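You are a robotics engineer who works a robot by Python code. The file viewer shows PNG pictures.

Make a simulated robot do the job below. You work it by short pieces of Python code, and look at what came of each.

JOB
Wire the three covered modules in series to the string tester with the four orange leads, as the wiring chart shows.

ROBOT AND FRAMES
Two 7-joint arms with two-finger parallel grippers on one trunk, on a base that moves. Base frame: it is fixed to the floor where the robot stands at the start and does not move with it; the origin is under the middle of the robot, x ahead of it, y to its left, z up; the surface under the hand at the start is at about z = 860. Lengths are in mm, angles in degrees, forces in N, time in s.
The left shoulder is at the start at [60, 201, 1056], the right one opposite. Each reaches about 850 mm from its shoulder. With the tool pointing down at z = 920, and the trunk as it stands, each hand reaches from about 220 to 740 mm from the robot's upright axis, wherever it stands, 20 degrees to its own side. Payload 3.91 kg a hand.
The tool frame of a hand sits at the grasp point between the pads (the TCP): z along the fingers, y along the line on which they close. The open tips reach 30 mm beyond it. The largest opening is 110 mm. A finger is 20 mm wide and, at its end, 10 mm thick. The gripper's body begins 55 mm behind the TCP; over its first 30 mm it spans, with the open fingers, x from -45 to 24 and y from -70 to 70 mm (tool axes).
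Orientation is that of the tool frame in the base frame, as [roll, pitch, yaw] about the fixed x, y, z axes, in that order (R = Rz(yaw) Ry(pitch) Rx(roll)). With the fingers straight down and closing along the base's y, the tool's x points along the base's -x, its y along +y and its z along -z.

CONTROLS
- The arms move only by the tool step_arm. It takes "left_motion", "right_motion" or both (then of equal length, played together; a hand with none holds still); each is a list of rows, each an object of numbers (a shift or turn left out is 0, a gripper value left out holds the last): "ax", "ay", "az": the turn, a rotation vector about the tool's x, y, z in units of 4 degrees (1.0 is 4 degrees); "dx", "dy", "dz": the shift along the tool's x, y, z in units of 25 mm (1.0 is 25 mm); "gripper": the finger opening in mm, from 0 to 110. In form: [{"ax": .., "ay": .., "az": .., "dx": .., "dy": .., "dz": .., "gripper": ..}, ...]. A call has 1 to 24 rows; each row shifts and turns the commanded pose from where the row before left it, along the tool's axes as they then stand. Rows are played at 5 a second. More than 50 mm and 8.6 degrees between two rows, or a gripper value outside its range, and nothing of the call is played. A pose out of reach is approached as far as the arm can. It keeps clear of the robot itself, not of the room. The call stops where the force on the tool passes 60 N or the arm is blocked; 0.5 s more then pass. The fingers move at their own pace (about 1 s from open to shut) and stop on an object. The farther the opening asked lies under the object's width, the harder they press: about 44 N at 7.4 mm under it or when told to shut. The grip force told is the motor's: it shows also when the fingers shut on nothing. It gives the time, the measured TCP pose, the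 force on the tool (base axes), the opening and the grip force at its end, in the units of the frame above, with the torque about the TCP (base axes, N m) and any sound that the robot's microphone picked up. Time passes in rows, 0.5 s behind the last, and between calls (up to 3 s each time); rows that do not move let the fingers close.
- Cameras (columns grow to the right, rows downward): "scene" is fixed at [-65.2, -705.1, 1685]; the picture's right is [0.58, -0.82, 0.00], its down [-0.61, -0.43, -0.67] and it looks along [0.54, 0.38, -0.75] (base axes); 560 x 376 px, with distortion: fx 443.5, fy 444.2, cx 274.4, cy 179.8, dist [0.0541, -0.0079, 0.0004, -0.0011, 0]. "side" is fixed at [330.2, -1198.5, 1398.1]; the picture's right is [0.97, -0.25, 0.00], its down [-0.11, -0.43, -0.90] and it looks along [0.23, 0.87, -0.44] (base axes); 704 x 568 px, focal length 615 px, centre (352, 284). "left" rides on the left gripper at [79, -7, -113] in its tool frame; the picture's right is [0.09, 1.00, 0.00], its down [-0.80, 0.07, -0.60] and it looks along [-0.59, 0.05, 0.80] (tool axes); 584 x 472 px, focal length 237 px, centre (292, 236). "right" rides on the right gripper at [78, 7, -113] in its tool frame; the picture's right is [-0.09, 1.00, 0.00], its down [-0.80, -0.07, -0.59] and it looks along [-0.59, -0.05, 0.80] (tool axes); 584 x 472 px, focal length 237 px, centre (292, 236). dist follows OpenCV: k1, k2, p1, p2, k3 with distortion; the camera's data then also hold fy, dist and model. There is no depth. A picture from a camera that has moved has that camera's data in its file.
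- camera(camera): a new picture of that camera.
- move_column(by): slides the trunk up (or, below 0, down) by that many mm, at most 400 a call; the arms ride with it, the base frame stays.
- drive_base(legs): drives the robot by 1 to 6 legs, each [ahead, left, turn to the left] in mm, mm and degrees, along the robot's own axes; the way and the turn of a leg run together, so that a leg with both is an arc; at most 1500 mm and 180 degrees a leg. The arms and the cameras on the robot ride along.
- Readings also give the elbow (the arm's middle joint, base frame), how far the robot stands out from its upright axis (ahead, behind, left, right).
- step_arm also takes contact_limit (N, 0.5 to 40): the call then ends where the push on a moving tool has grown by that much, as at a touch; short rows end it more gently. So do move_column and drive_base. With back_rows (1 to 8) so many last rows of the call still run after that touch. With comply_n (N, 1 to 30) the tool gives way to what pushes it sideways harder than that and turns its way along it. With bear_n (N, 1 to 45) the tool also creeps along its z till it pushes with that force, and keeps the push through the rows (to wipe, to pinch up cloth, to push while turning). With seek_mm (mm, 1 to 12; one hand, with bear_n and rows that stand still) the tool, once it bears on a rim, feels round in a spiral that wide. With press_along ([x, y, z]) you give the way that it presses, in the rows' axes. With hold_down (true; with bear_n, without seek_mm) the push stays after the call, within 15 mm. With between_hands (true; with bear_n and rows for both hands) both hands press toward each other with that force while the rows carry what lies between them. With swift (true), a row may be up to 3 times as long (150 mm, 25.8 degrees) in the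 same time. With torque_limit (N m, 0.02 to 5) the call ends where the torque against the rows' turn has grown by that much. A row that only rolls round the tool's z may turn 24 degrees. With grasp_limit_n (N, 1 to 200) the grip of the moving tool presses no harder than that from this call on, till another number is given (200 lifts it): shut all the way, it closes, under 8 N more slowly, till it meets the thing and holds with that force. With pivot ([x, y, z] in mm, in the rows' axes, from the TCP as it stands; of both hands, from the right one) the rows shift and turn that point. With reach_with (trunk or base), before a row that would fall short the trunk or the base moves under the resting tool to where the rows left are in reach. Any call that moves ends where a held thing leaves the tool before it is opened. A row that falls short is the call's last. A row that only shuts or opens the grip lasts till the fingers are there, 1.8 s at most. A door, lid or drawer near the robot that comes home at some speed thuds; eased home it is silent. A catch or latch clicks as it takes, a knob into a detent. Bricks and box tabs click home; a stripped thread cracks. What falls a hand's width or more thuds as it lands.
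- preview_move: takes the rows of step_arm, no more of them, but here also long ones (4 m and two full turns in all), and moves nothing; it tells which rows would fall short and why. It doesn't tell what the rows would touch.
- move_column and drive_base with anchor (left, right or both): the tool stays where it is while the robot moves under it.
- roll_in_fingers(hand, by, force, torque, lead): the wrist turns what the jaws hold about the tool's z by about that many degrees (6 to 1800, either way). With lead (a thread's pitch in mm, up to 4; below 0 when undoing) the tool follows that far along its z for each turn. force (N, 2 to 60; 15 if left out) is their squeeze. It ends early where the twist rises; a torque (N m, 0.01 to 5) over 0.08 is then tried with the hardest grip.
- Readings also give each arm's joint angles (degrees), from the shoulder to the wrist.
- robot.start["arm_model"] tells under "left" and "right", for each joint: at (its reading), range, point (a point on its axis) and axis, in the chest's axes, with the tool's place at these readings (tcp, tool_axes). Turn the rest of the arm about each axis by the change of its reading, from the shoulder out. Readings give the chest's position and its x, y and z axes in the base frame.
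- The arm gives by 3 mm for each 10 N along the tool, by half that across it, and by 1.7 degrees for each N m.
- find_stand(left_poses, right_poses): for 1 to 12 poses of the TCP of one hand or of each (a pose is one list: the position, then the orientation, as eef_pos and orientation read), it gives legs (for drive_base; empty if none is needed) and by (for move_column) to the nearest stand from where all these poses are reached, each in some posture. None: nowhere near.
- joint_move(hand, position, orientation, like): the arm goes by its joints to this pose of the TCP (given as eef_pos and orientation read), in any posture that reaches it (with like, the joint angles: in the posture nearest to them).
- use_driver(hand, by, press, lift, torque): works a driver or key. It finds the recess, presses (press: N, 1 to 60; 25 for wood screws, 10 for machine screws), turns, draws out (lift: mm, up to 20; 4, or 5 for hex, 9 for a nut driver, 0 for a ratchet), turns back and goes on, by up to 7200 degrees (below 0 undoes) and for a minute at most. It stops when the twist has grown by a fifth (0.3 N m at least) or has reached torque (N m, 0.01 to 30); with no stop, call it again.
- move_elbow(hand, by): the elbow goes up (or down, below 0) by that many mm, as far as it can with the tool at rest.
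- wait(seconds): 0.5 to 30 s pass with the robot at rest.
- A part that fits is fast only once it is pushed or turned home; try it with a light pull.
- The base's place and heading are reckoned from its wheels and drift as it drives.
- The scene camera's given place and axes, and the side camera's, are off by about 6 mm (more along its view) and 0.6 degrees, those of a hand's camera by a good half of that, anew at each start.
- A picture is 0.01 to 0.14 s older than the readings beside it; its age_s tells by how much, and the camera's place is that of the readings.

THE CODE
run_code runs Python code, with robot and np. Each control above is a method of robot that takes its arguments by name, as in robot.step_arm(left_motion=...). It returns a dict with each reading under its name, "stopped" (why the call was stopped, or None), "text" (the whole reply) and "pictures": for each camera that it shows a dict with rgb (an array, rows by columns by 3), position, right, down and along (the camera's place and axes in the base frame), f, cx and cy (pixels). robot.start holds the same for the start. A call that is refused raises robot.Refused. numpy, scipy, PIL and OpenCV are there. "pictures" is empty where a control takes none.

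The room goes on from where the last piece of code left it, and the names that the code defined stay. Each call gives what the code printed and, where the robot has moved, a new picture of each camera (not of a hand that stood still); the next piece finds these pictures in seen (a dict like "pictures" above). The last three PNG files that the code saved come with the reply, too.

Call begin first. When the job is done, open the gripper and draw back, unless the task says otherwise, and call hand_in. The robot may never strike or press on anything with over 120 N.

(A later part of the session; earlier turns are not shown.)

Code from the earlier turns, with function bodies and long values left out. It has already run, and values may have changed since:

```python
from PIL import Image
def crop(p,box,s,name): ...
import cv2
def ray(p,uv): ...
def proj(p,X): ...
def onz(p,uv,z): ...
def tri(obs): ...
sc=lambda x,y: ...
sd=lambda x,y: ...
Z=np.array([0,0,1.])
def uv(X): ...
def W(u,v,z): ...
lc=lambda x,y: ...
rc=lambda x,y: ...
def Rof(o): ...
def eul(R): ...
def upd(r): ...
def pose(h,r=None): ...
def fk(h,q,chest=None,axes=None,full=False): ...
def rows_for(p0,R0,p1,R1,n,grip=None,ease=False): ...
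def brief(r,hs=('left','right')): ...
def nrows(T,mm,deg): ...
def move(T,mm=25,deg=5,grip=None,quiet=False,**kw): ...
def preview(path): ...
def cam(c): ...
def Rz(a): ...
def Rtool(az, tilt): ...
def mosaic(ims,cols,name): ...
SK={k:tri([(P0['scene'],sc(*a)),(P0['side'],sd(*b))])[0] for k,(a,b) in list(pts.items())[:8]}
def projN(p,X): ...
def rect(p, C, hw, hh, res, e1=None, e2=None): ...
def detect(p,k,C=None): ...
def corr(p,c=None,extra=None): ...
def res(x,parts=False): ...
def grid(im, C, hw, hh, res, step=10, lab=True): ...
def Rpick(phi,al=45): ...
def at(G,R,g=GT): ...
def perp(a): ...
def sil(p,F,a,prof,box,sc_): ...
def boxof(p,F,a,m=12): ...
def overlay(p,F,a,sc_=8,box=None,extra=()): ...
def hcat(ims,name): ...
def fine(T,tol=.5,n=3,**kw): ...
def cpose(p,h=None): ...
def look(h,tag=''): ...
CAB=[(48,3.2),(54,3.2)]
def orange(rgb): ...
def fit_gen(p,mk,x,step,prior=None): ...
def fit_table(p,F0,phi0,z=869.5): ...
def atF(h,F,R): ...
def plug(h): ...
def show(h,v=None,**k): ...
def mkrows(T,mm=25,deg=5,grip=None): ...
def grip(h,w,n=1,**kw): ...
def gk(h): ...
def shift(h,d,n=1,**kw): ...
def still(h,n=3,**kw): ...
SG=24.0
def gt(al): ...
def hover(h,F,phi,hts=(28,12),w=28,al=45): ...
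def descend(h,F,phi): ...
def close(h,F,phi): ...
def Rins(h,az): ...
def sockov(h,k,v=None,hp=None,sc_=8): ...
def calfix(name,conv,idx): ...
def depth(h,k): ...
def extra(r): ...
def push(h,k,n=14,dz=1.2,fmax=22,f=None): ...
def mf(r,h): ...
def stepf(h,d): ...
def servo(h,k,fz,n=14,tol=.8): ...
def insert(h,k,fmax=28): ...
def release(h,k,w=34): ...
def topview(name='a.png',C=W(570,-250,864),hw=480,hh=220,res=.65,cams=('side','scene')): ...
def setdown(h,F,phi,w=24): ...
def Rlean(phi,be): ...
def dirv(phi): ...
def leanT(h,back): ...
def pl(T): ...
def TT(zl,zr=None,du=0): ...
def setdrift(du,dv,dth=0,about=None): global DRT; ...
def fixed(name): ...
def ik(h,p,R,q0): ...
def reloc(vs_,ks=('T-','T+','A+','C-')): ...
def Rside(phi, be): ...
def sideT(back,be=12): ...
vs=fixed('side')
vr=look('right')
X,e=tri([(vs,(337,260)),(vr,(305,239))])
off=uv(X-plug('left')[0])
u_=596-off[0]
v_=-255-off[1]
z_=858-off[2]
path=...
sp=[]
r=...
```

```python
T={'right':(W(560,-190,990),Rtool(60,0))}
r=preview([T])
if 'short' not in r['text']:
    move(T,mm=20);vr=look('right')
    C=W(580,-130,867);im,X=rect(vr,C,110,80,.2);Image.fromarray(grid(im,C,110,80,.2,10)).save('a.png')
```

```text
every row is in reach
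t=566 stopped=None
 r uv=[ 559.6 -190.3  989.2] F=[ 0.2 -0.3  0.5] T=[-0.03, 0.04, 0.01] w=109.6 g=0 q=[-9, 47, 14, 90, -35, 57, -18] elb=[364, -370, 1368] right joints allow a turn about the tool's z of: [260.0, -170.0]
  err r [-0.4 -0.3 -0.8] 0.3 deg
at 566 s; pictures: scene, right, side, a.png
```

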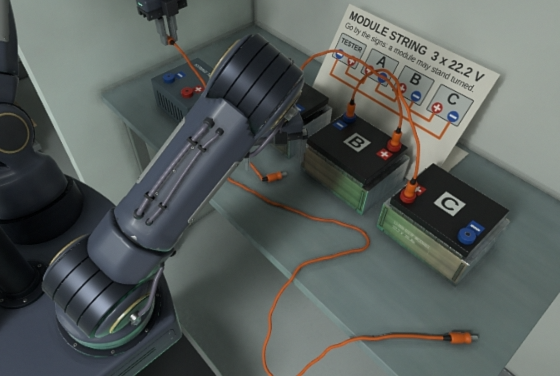

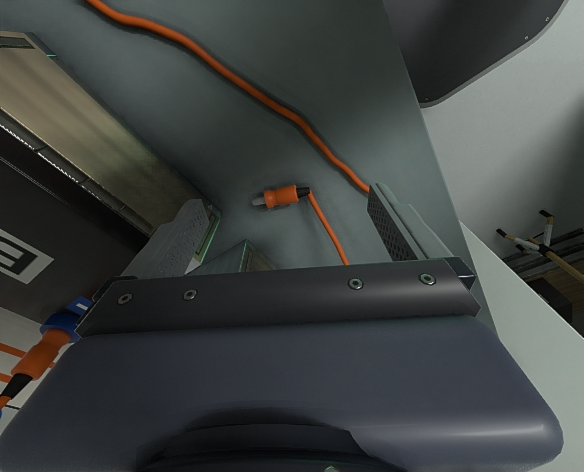

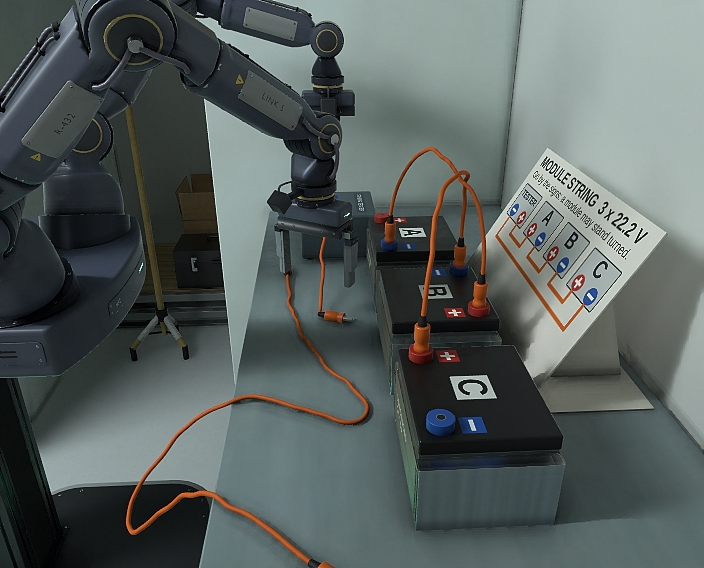

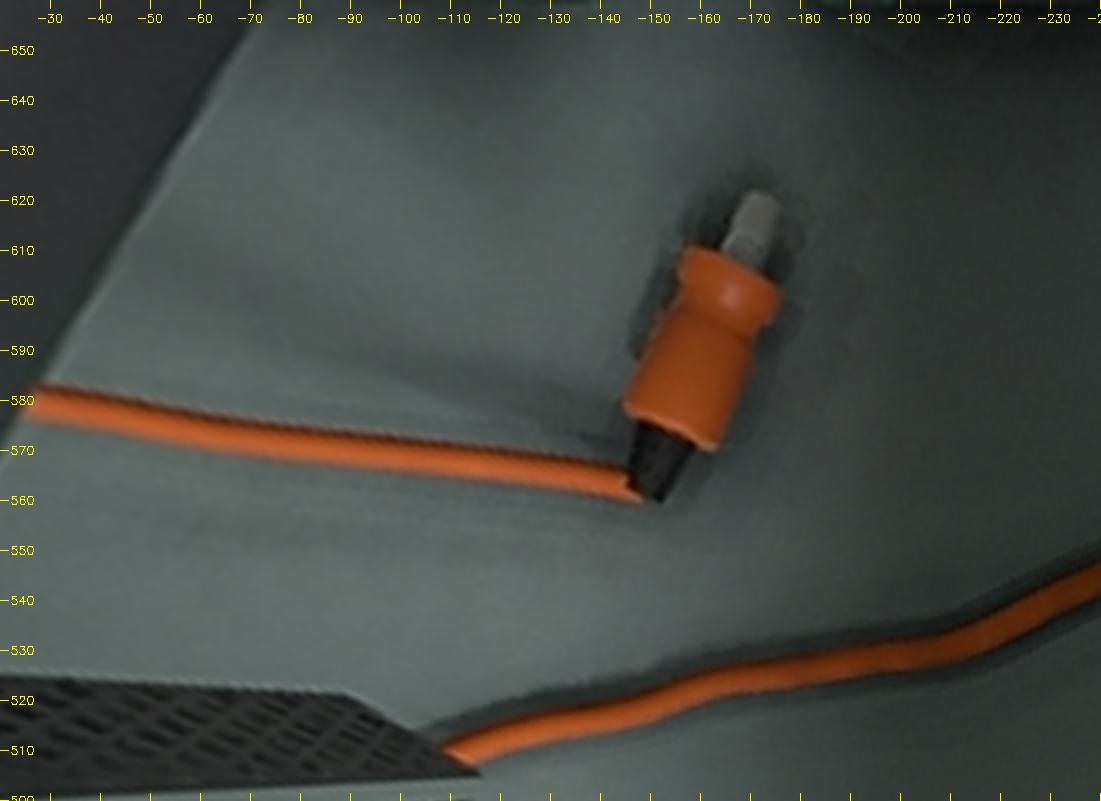

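```python
FR,a,xx=fit_table(vr,W(606,-166,869.5),-20);phiR=xx[2];print(xx)
T0={'right':(W(570,-170,985),Rtool(130,0))}
T={'right':at(FR-SG*dirv(phiR)+60*Z,Rpick(phiR,45),gt(45))}
r=preview([T0,T,{'right':at(FR-SG*dirv(phiR),Rpick(phiR,45),gt(45))}])
if 'short' not in r['text']:
    move(T0,grip={'right':36});move(T,mm=12,deg=4)
    v=look('right');FR,a,xx=fit_table(v,FR,phiR);phiR=xx[2];print(xx)
    FR,phiR,i1=hover('right',FR,phiR,hts=(28,14),w=28,al=45)
    hcat([i1],'c.png')
```

```text
[ 605.  -169.   -25.5]
every row is in reach
t=570 stopped=None
 r uv=[ 570.8 -169.2  985.3] F=[ 0.   0.  -0.1] T=[-0.02, 0.03, 0.01] w=36.3 g=0 q=[-2, 53, 27, 86, -46, 63, -81] elb=[387, -384, 1332] right joints allow a turn about the tool's z of: [320.0, -100.0]
  err r [0.8 0.8 0.3] 0.4 deg
t=573 stopped=None
 r uv=[ 570.2 -152.7  948.4] F=[ 0.7 -0.4 -0.4] T=[-0.01, -0.02, -0.02] w=36.3 g=0 q=[-27, 58, 7, 105, -98, 58, -43] elb=[376, -258, 1350] right joints allow a turn about the tool's z of: [220.0, -130.0]
  err r [-0.3 -0.1 -0.5] 0.5 deg
[ 605.8 -168.3  -26. ]
 hover 28 [ 605.8 -168.3  -26.9]
 hover 14 [ 605.2 -168.9  -26.2]
t=574 stopped=None
 r uv=[ 571.4 -151.5  903.2] F=[-0.2 -0.2  0.1] T=[0.03, 0.0, -0.02] w=28.1 g=0 q=[-27, 65, 5, 102, -103, 57, -37] elb=[394, -240, 1318] right joints allow a turn about the tool's z of: [250.0, -130.0]
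at 574 s; pictures: scene, right, side, c.png
```

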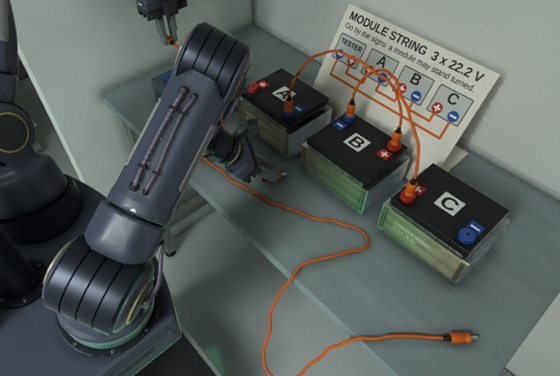

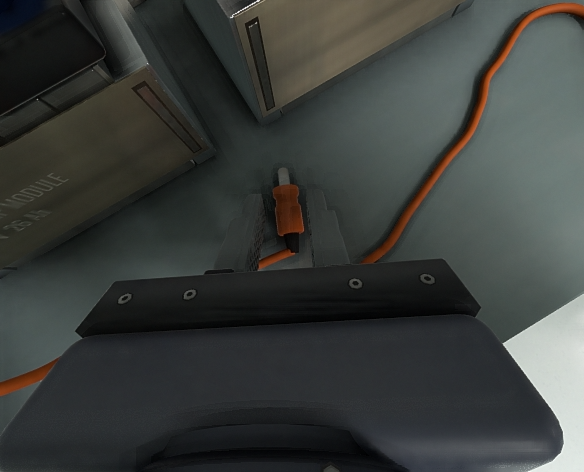

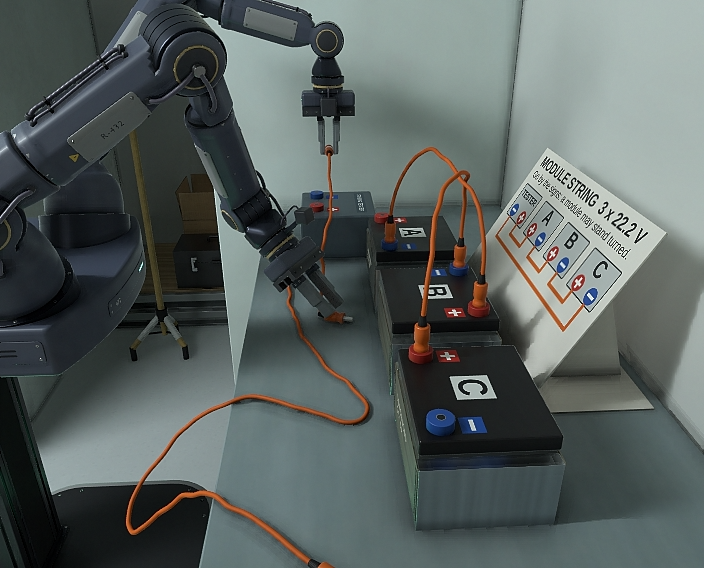

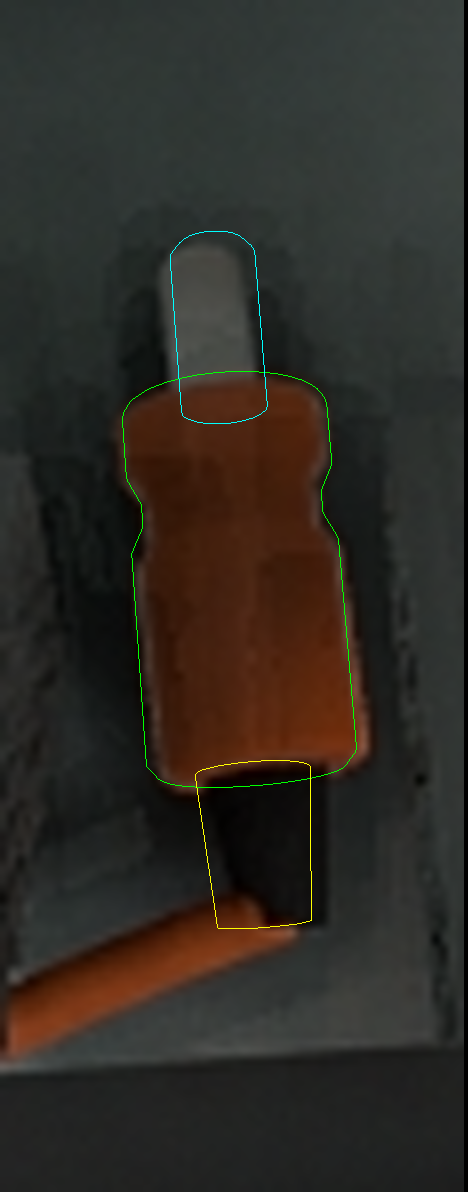

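```python
CAB0=CAB;CAB=[(20,1),(21,1)]
v=look('right');FR,a,xx=fit_table(v,FR,phiR);phiR=xx[2];print(xx);i1=overlay(v,FR,a)
FR,phiR,i2=descend('right',FR,phiR)
hcat([i1,i2],'a.png')
```

```text
[ 605.1 -168.4  -22.1]
 stop None F [ 0.1 -1.   0.1]
[ 605.1 -166.8  -22.1] G tool [-3.4 -0.4 24.3] want [-3.7  0.  23.7] a [0.707, -0.006, 0.707] corner [ 582.  -157.9  860.8]
at 577 s; pictures: scene, right, side, a.png
```

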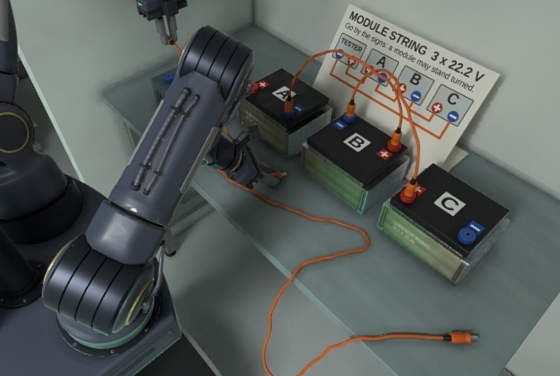

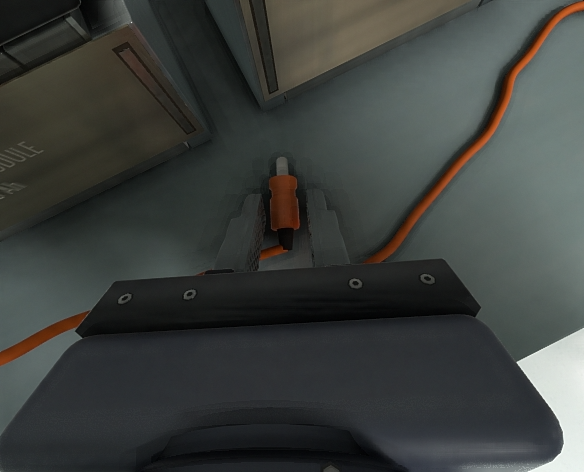

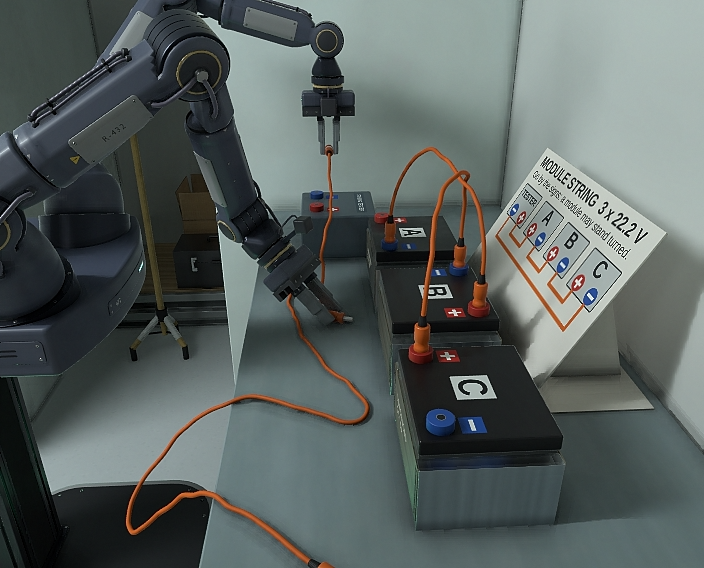

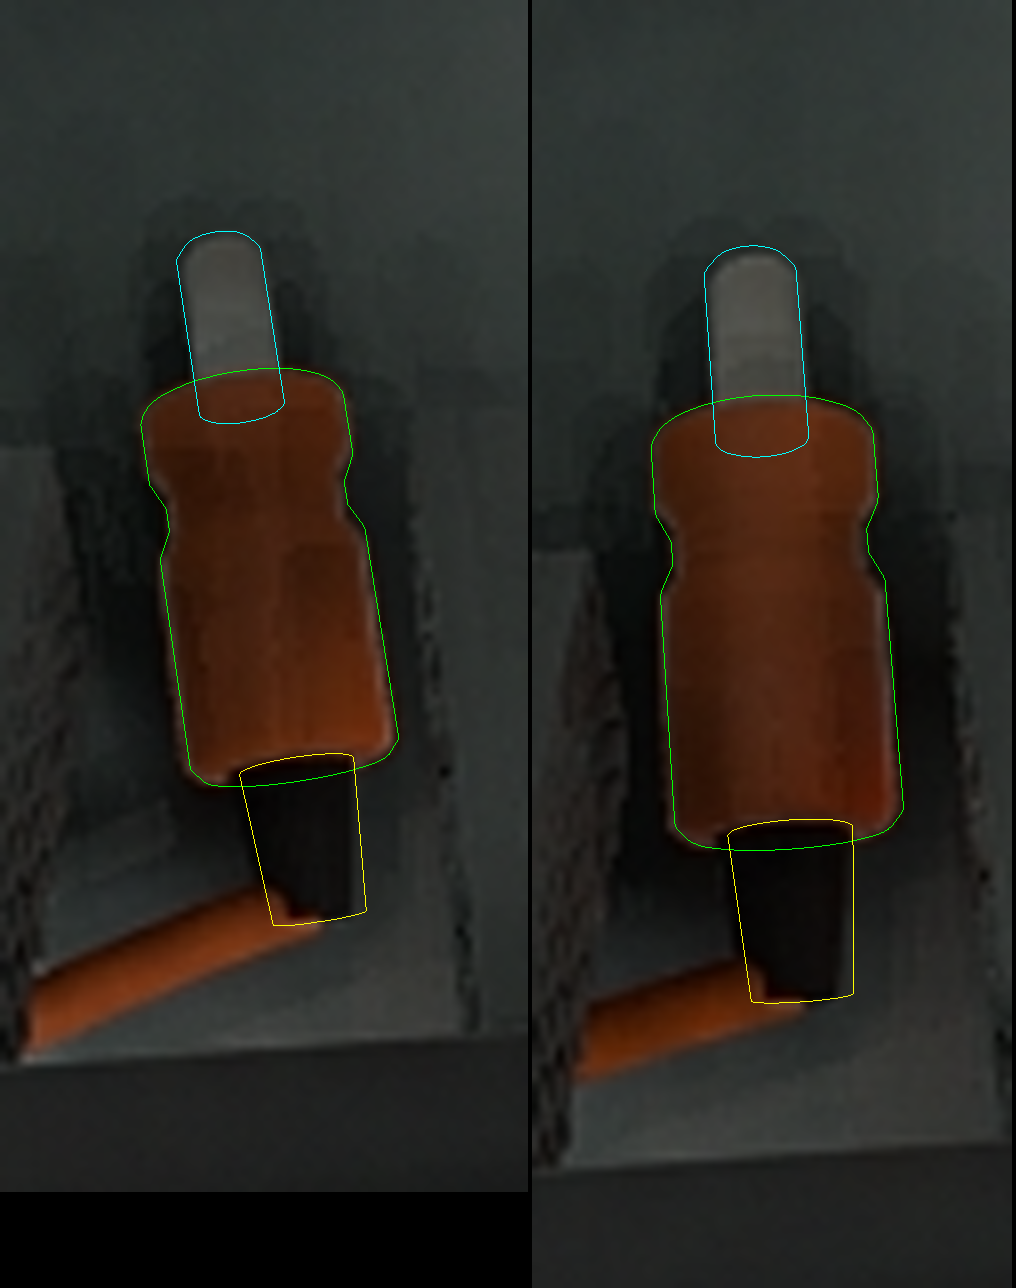

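```python
ims=close('right',FR,phiR);CAB=CAB0
T1={'right':atF('right',W(590,-200,905),Rtool(100,-25)),'left':atF('left',W(592,215,1050),Rpick(90,0))}
T2={'right':atF('right',W(586,-385,930),Rtool(90,0)),'left':atF('left',W(588,58,1030),Rpick(90,0))}
T3={'right':atF('right',W(586,-412,912),Rtool(90,0)),'left':atF('left',W(588,56,877),Rpick(90,0))}
r=preview([T1,T2,T3])
if 'short' not in r['text']:
    for T in(T1,T2,T3):
        r=move(T,mm=10,deg=3,contact_limit=8)
        if r['stopped']: break
    ims+=[show('right'),show('left')]
hcat(ims,'b.png')
```

```text
grip 17.4 43.9 [-0.2 -0.   2.5]
 F tool [13.6 -0.6 41.4] [13.1  0.4 40.6] [0.703, 0.049, 0.71]
 lift 17.4 45.0
 lift 17.4 43.5
every row is in reach
t=586 stopped=None
 r uv=[ 585.9 -171.   935.2] F=[-0.8 -0.1 -0.1] T=[0.02, 0.0, 0.02] w=17.5 g=44 q=[-17, 65, 14, 77, -58, 73, -40] elb=[413, -288, 1302]
 l uv=[ 592.2  191.5 1076.1] F=[ 0.3  0.1 -1. ] T=[-0.01, 0.01, -0.02] w=17.3 g=44 q=[19, 33, 19, 79, -32, 72, -82] elb=[295, 234, 1379] left joints allow a turn about the tool's z of: [100.0, -310.0] right joints allow a turn about the tool's z of: [280.0, -130.0]
  err r [ 0.6 -0.1 -1.3] 0.5 deg
  err l [ 0.2 -1.1  1. ] 0.2 deg
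t=595 stopped=None
 r uv=[ 587.9 -373.2  971.4] F=[ 0.4 -0.5 -0.3] T=[0.0, -0.01, 0.0] w=17.5 g=44 q=[19, 44, 23, 88, -43, 59, -67] elb=[340, -479, 1340]
 l uv=[ 587.4   34.8 1054.2] F=[-0.   0.1 -0.6] T=[-0.02, -0.03, 0.01] w=17.3 g=44 q=[2, 39, 19, 84, -35, 68, -60] elb=[333, 177, 1383] left joints allow a turn about the tool's z of: [120.0, -290.0] right joints allow a turn about the tool's z of: [310.0, -110.0]
  err r [ 1.5 -1.6  0.4] 0.3 deg
  err l [-0.6 -0.7 -0.9] 0.2 deg
t=602 stopped=None
 r uv=[ 585.6 -399.3  952.9] F=[-0.7  0.3  0. ] T=[0.03, -0.01, 0.02] w=17.5 g=44 q=[23, 45, 22, 87, -44, 56, -70] elb=[339, -492, 1329]
 l uv=[587.7  32.9 901.8] F=[-0.1 -0.4  0. ] T=[-0.02, 0.02, 0.02] w=17.3 g=44 q=[5, 54, 14, 88, -44, 49, -54] elb=[394, 169, 1314] left joints allow a turn about the tool's z of: [130.0, -290.0] right joints allow a turn about the tool's z of: [310.0, -110.0]
  err r [-0.7 -0.7 -0.1] 0.4 deg
  err l [-0.3 -0.7 -0.3] 0.5 deg
at 602 s; pictures: scene, right, left, side, b.png
```

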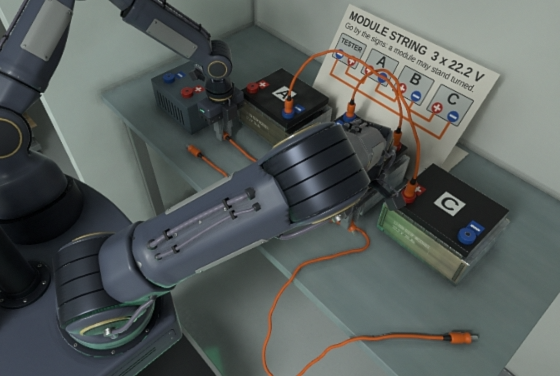

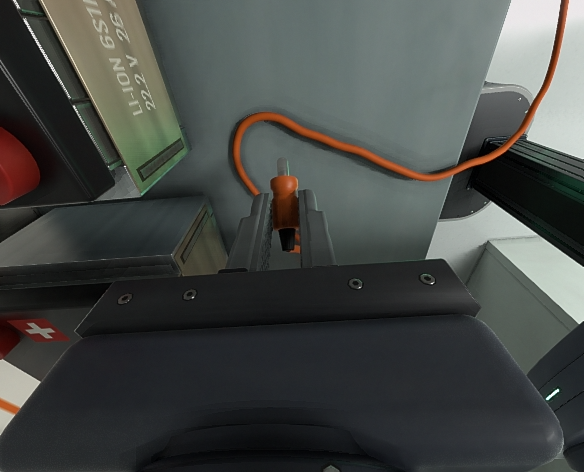

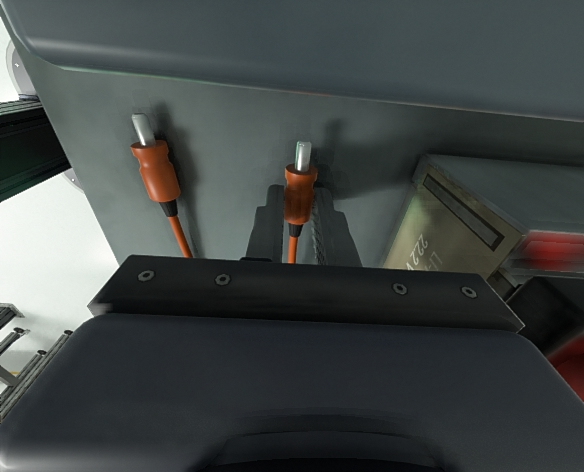

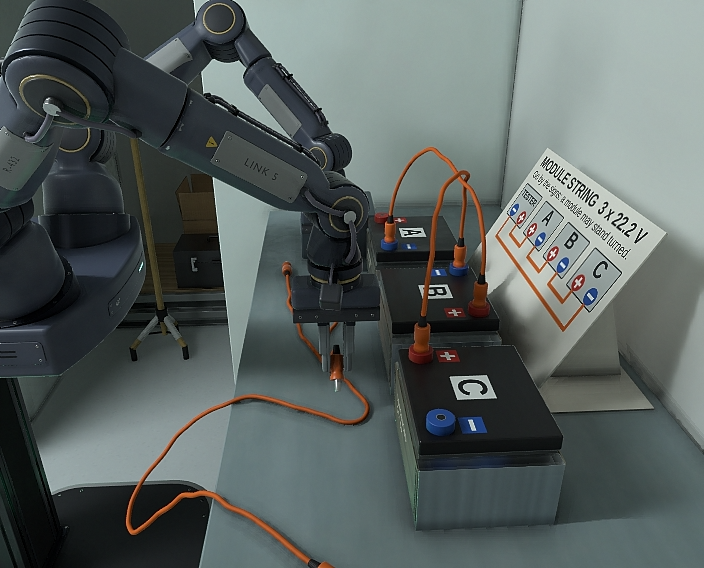

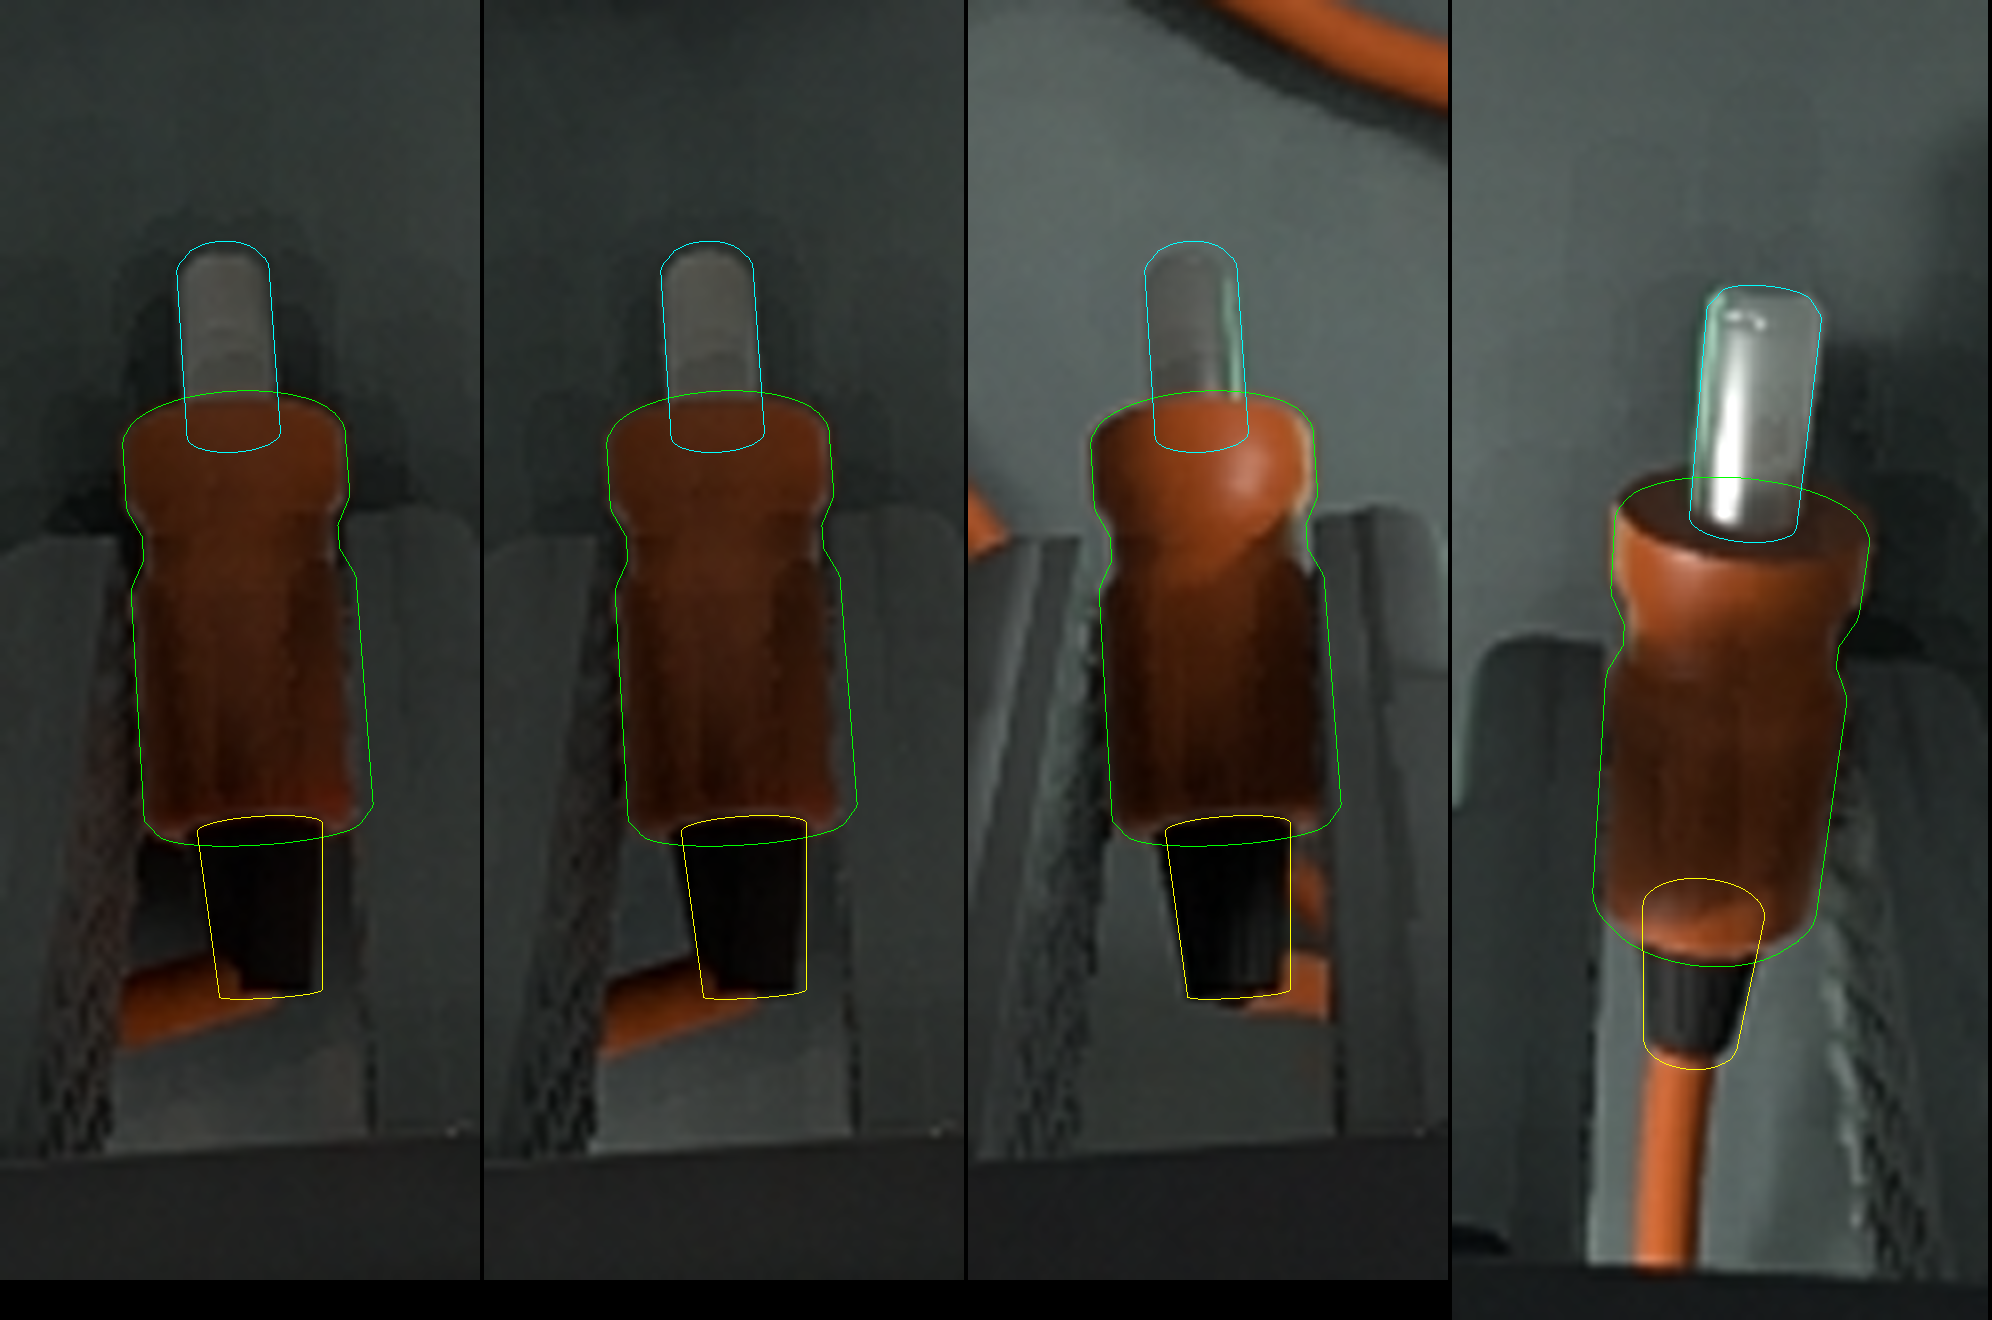

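```python
h='left';look(h);dz=plug(h)[0][2]-869.8
shift(h,-dz*Z,n=4,contact_limit=3);grip(h,40,2);upd(robot.wait(seconds=1));v=look(h);FL,a,xx=fit_table(v,plug(h)[0],90);phiL=xx[2];print(xx)
shift(h,30*Z,n=3)
T={'left':at(FL-SG*dirv(phiL)+35*Z,Rpick(phiL,45),gt(45))}
r=preview([T,{'left':at(FL-SG*dirv(phiL),Rpick(phiL,45),gt(45))}])
if 'short' not in r['text']:
    move(T,mm=12,deg=4)
    FL,phiL,i1=hover('left',FL,phiL,hts=(26,12),w=28,al=45)
    FL,phiL,i2=descend('left',FL,phiL)
    hcat([i1,i2],'c.png')
```

```text
[585.7  66.7  89. ]
every row is in reach
t=609 stopped=None
 l uv=[586.   28.7 924.3] F=[-0.6  0.2 -0.2] T=[-0.01, -0.02, -0.04] w=40.3 g=0 q=[-22, 68, -4, 78, -58, 77, -34] elb=[409, 18, 1298] left joints allow a turn about the tool's z of: [140.0, -270.0]
  err l [0.9 0.2 0.4] 0.2 deg
 hover 26 [585.5  69.1  89.1]
 hover 12 [586.3  68.6  88.8]
t=611 stopped=None
 l uv=[585.4  30.  900.7] F=[-1.2  1.2  0.9] T=[-0.02, -0.02, 0.0] w=28.2 g=0 q=[-21, 71, -5, 77, -58, 75, -33] elb=[419, 7, 1281] left joints allow a turn about the tool's z of: [140.0, -270.0]
 stop None F [-0.7  0.7 -0.8]
[586.1  68.5  89.1] G tool [-3.7 -0.9 23.6] want [-3.7  0.  23.7] a [0.712, -0.008, 0.702] corner [586.6  44.5 860.6]
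at 613 s; pictures: scene, left, side, c.png
```

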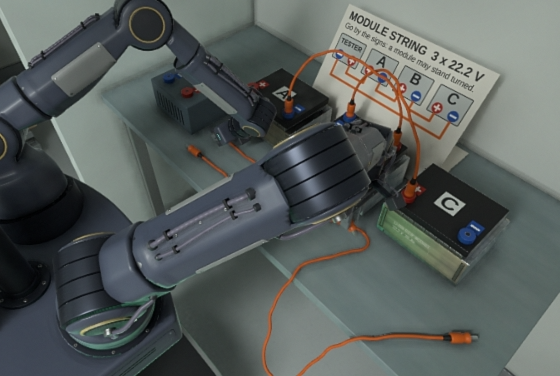

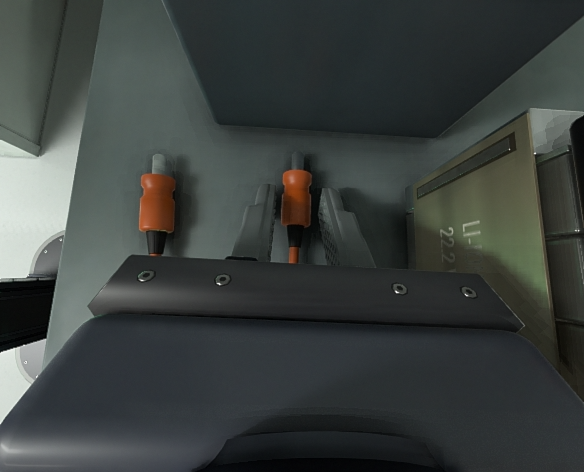

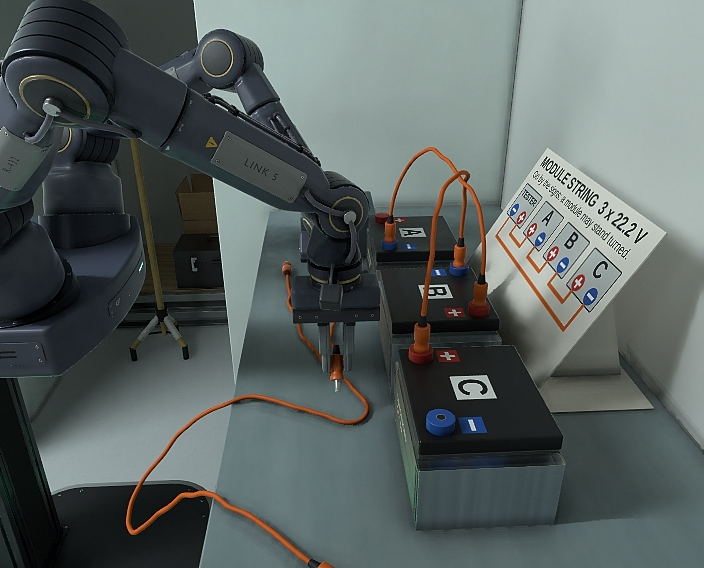

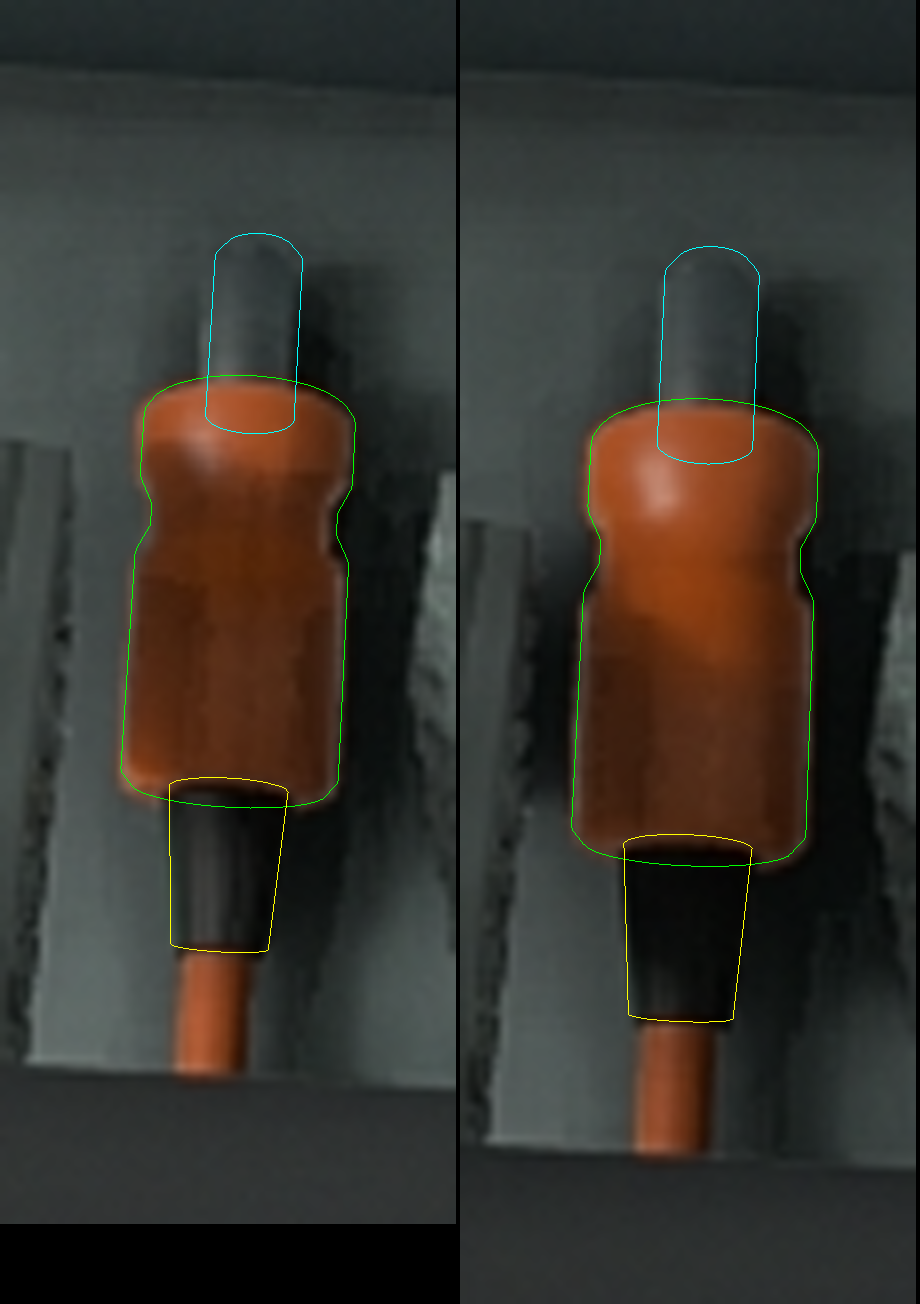

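```python
ims=close('left',FL,phiL)
Ts=[{'left':atF('left',W(578,40,960),Rtool(-90,-10)),'right':atF('right',W(578,-385,960),Rtool(90,0))},
{'left':atF('left',W(565,50,1040),Rtool(-65,20)),'right':atF('right',W(575,-290,1040),Rtool(65,20))},
{'left':atF('left',W(555,130,1050),Rins('left',-30)),'right':atF('right',W(590,-120,1060),Rins('right',30))},
{'left':atF('left',SK['T+']+55*Z,Rins('left',-25)),'right':atF('right',W(600,10,1060),Rins('right',25))},
{'left':atF('left',SK['T+']+45*Z,Rins('left',-25)),'right':atF('right',SK['A+']+50*Z,Rins('right',25))}]
Tend={'left':atF('left',SK['T+']-15*Z,Rins('left',-25)),'right':atF('right',SK['A+']-15*Z,Rins('right',25))}
r=preview(Ts+[Tend])
if 'short' not in r['text']:
    for T in Ts[:3]:
        r=move(T,mm=12,deg=4)
    ims+=[show('left'),show('right')]
hcat(ims,'a.png')
```

```text
grip 17.4 44.1 [-0.1 -0.1  0.4]
 F tool [13.5 -1.2 40.5] [12.8  0.3 40. ] [0.71, 0.013, 0.704]
 lift 17.4 43.9
 lift 17.4 44.3
every row is in reach
t=619 stopped=None
 l uv=[576.2  19.9 997. ] F=[-0.5 -0.  -0.1] T=[0.01, -0.03, 0.03] w=17.4 g=44 q=[-6, 46, 12, 88, -43, 64, -50] elb=[361, 138, 1366]
 r uv=[ 579.  -370.7  999.5] F=[ 1.1  0.1 -0.2] T=[0.02, 0.0, 0.01] w=17.5 g=44 q=[18, 40, 24, 89, -42, 61, -67] elb=[325, -474, 1357] left joints allow a turn about the tool's z of: [130.0, -290.0] right joints allow a turn about the tool's z of: [310.0, -120.0]
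  err l [-1.4 -0.2 -0.4] 0.4 deg
  err r [ 0.6  1.  -1.5] 0.3 deg
t=622 stopped=None
 l uv=[ 563.9   50.4 1082.5] F=[-1.1  0.2 -0.8] T=[0.03, -0.01, 0.02] w=17.4 g=44 q=[14, 27, 22, 96, -15, 51, -53] elb=[264, 219, 1407]
 r uv=[ 575.6 -291.3 1084.2] F=[ 0.2 -0.9 -0.9] T=[0.02, 0.04, -0.06] w=17.5 g=44 q=[21, 30, 32, 93, -23, 54, -47] elb=[280, -481, 1391] left joints allow a turn about the tool's z of: [150.0, -280.0] right joints allow a turn about the tool's z of: [280.0, -150.0]
  err l [-0.2 -0.8  0.2] 0.2 deg
  err r [0.9 0.2 1.1] 0.3 deg
t=626 stopped=None
 l uv=[ 538.   141.5 1088.9] F=[-0.8  0.  -0.3] T=[-0.01, -0.01, 0.01] w=17.4 g=44 q=[51, 13, 38, 119, 26, 17, -76] elb=[167, 247, 1431]
 r uv=[ 571.6 -129.3 1098.8] F=[-0.3 -0.3  0.2] T=[-0.01, -0.01, 0.0] w=17.5 g=44 q=[-38, 29, -17, 112, -39, 4, 27] elb=[247, -327, 1449] left joints allow a turn about the tool's z of: [180.0, -270.0] right joints allow a turn about the tool's z of: [260.0, -240.0]
  err l [-0.   2.1  1.3] 0.2 deg
  err r [-1.6  0.8  0.4] 0.2 deg
at 627 s; pictures: scene, right, left, side, a.png
```

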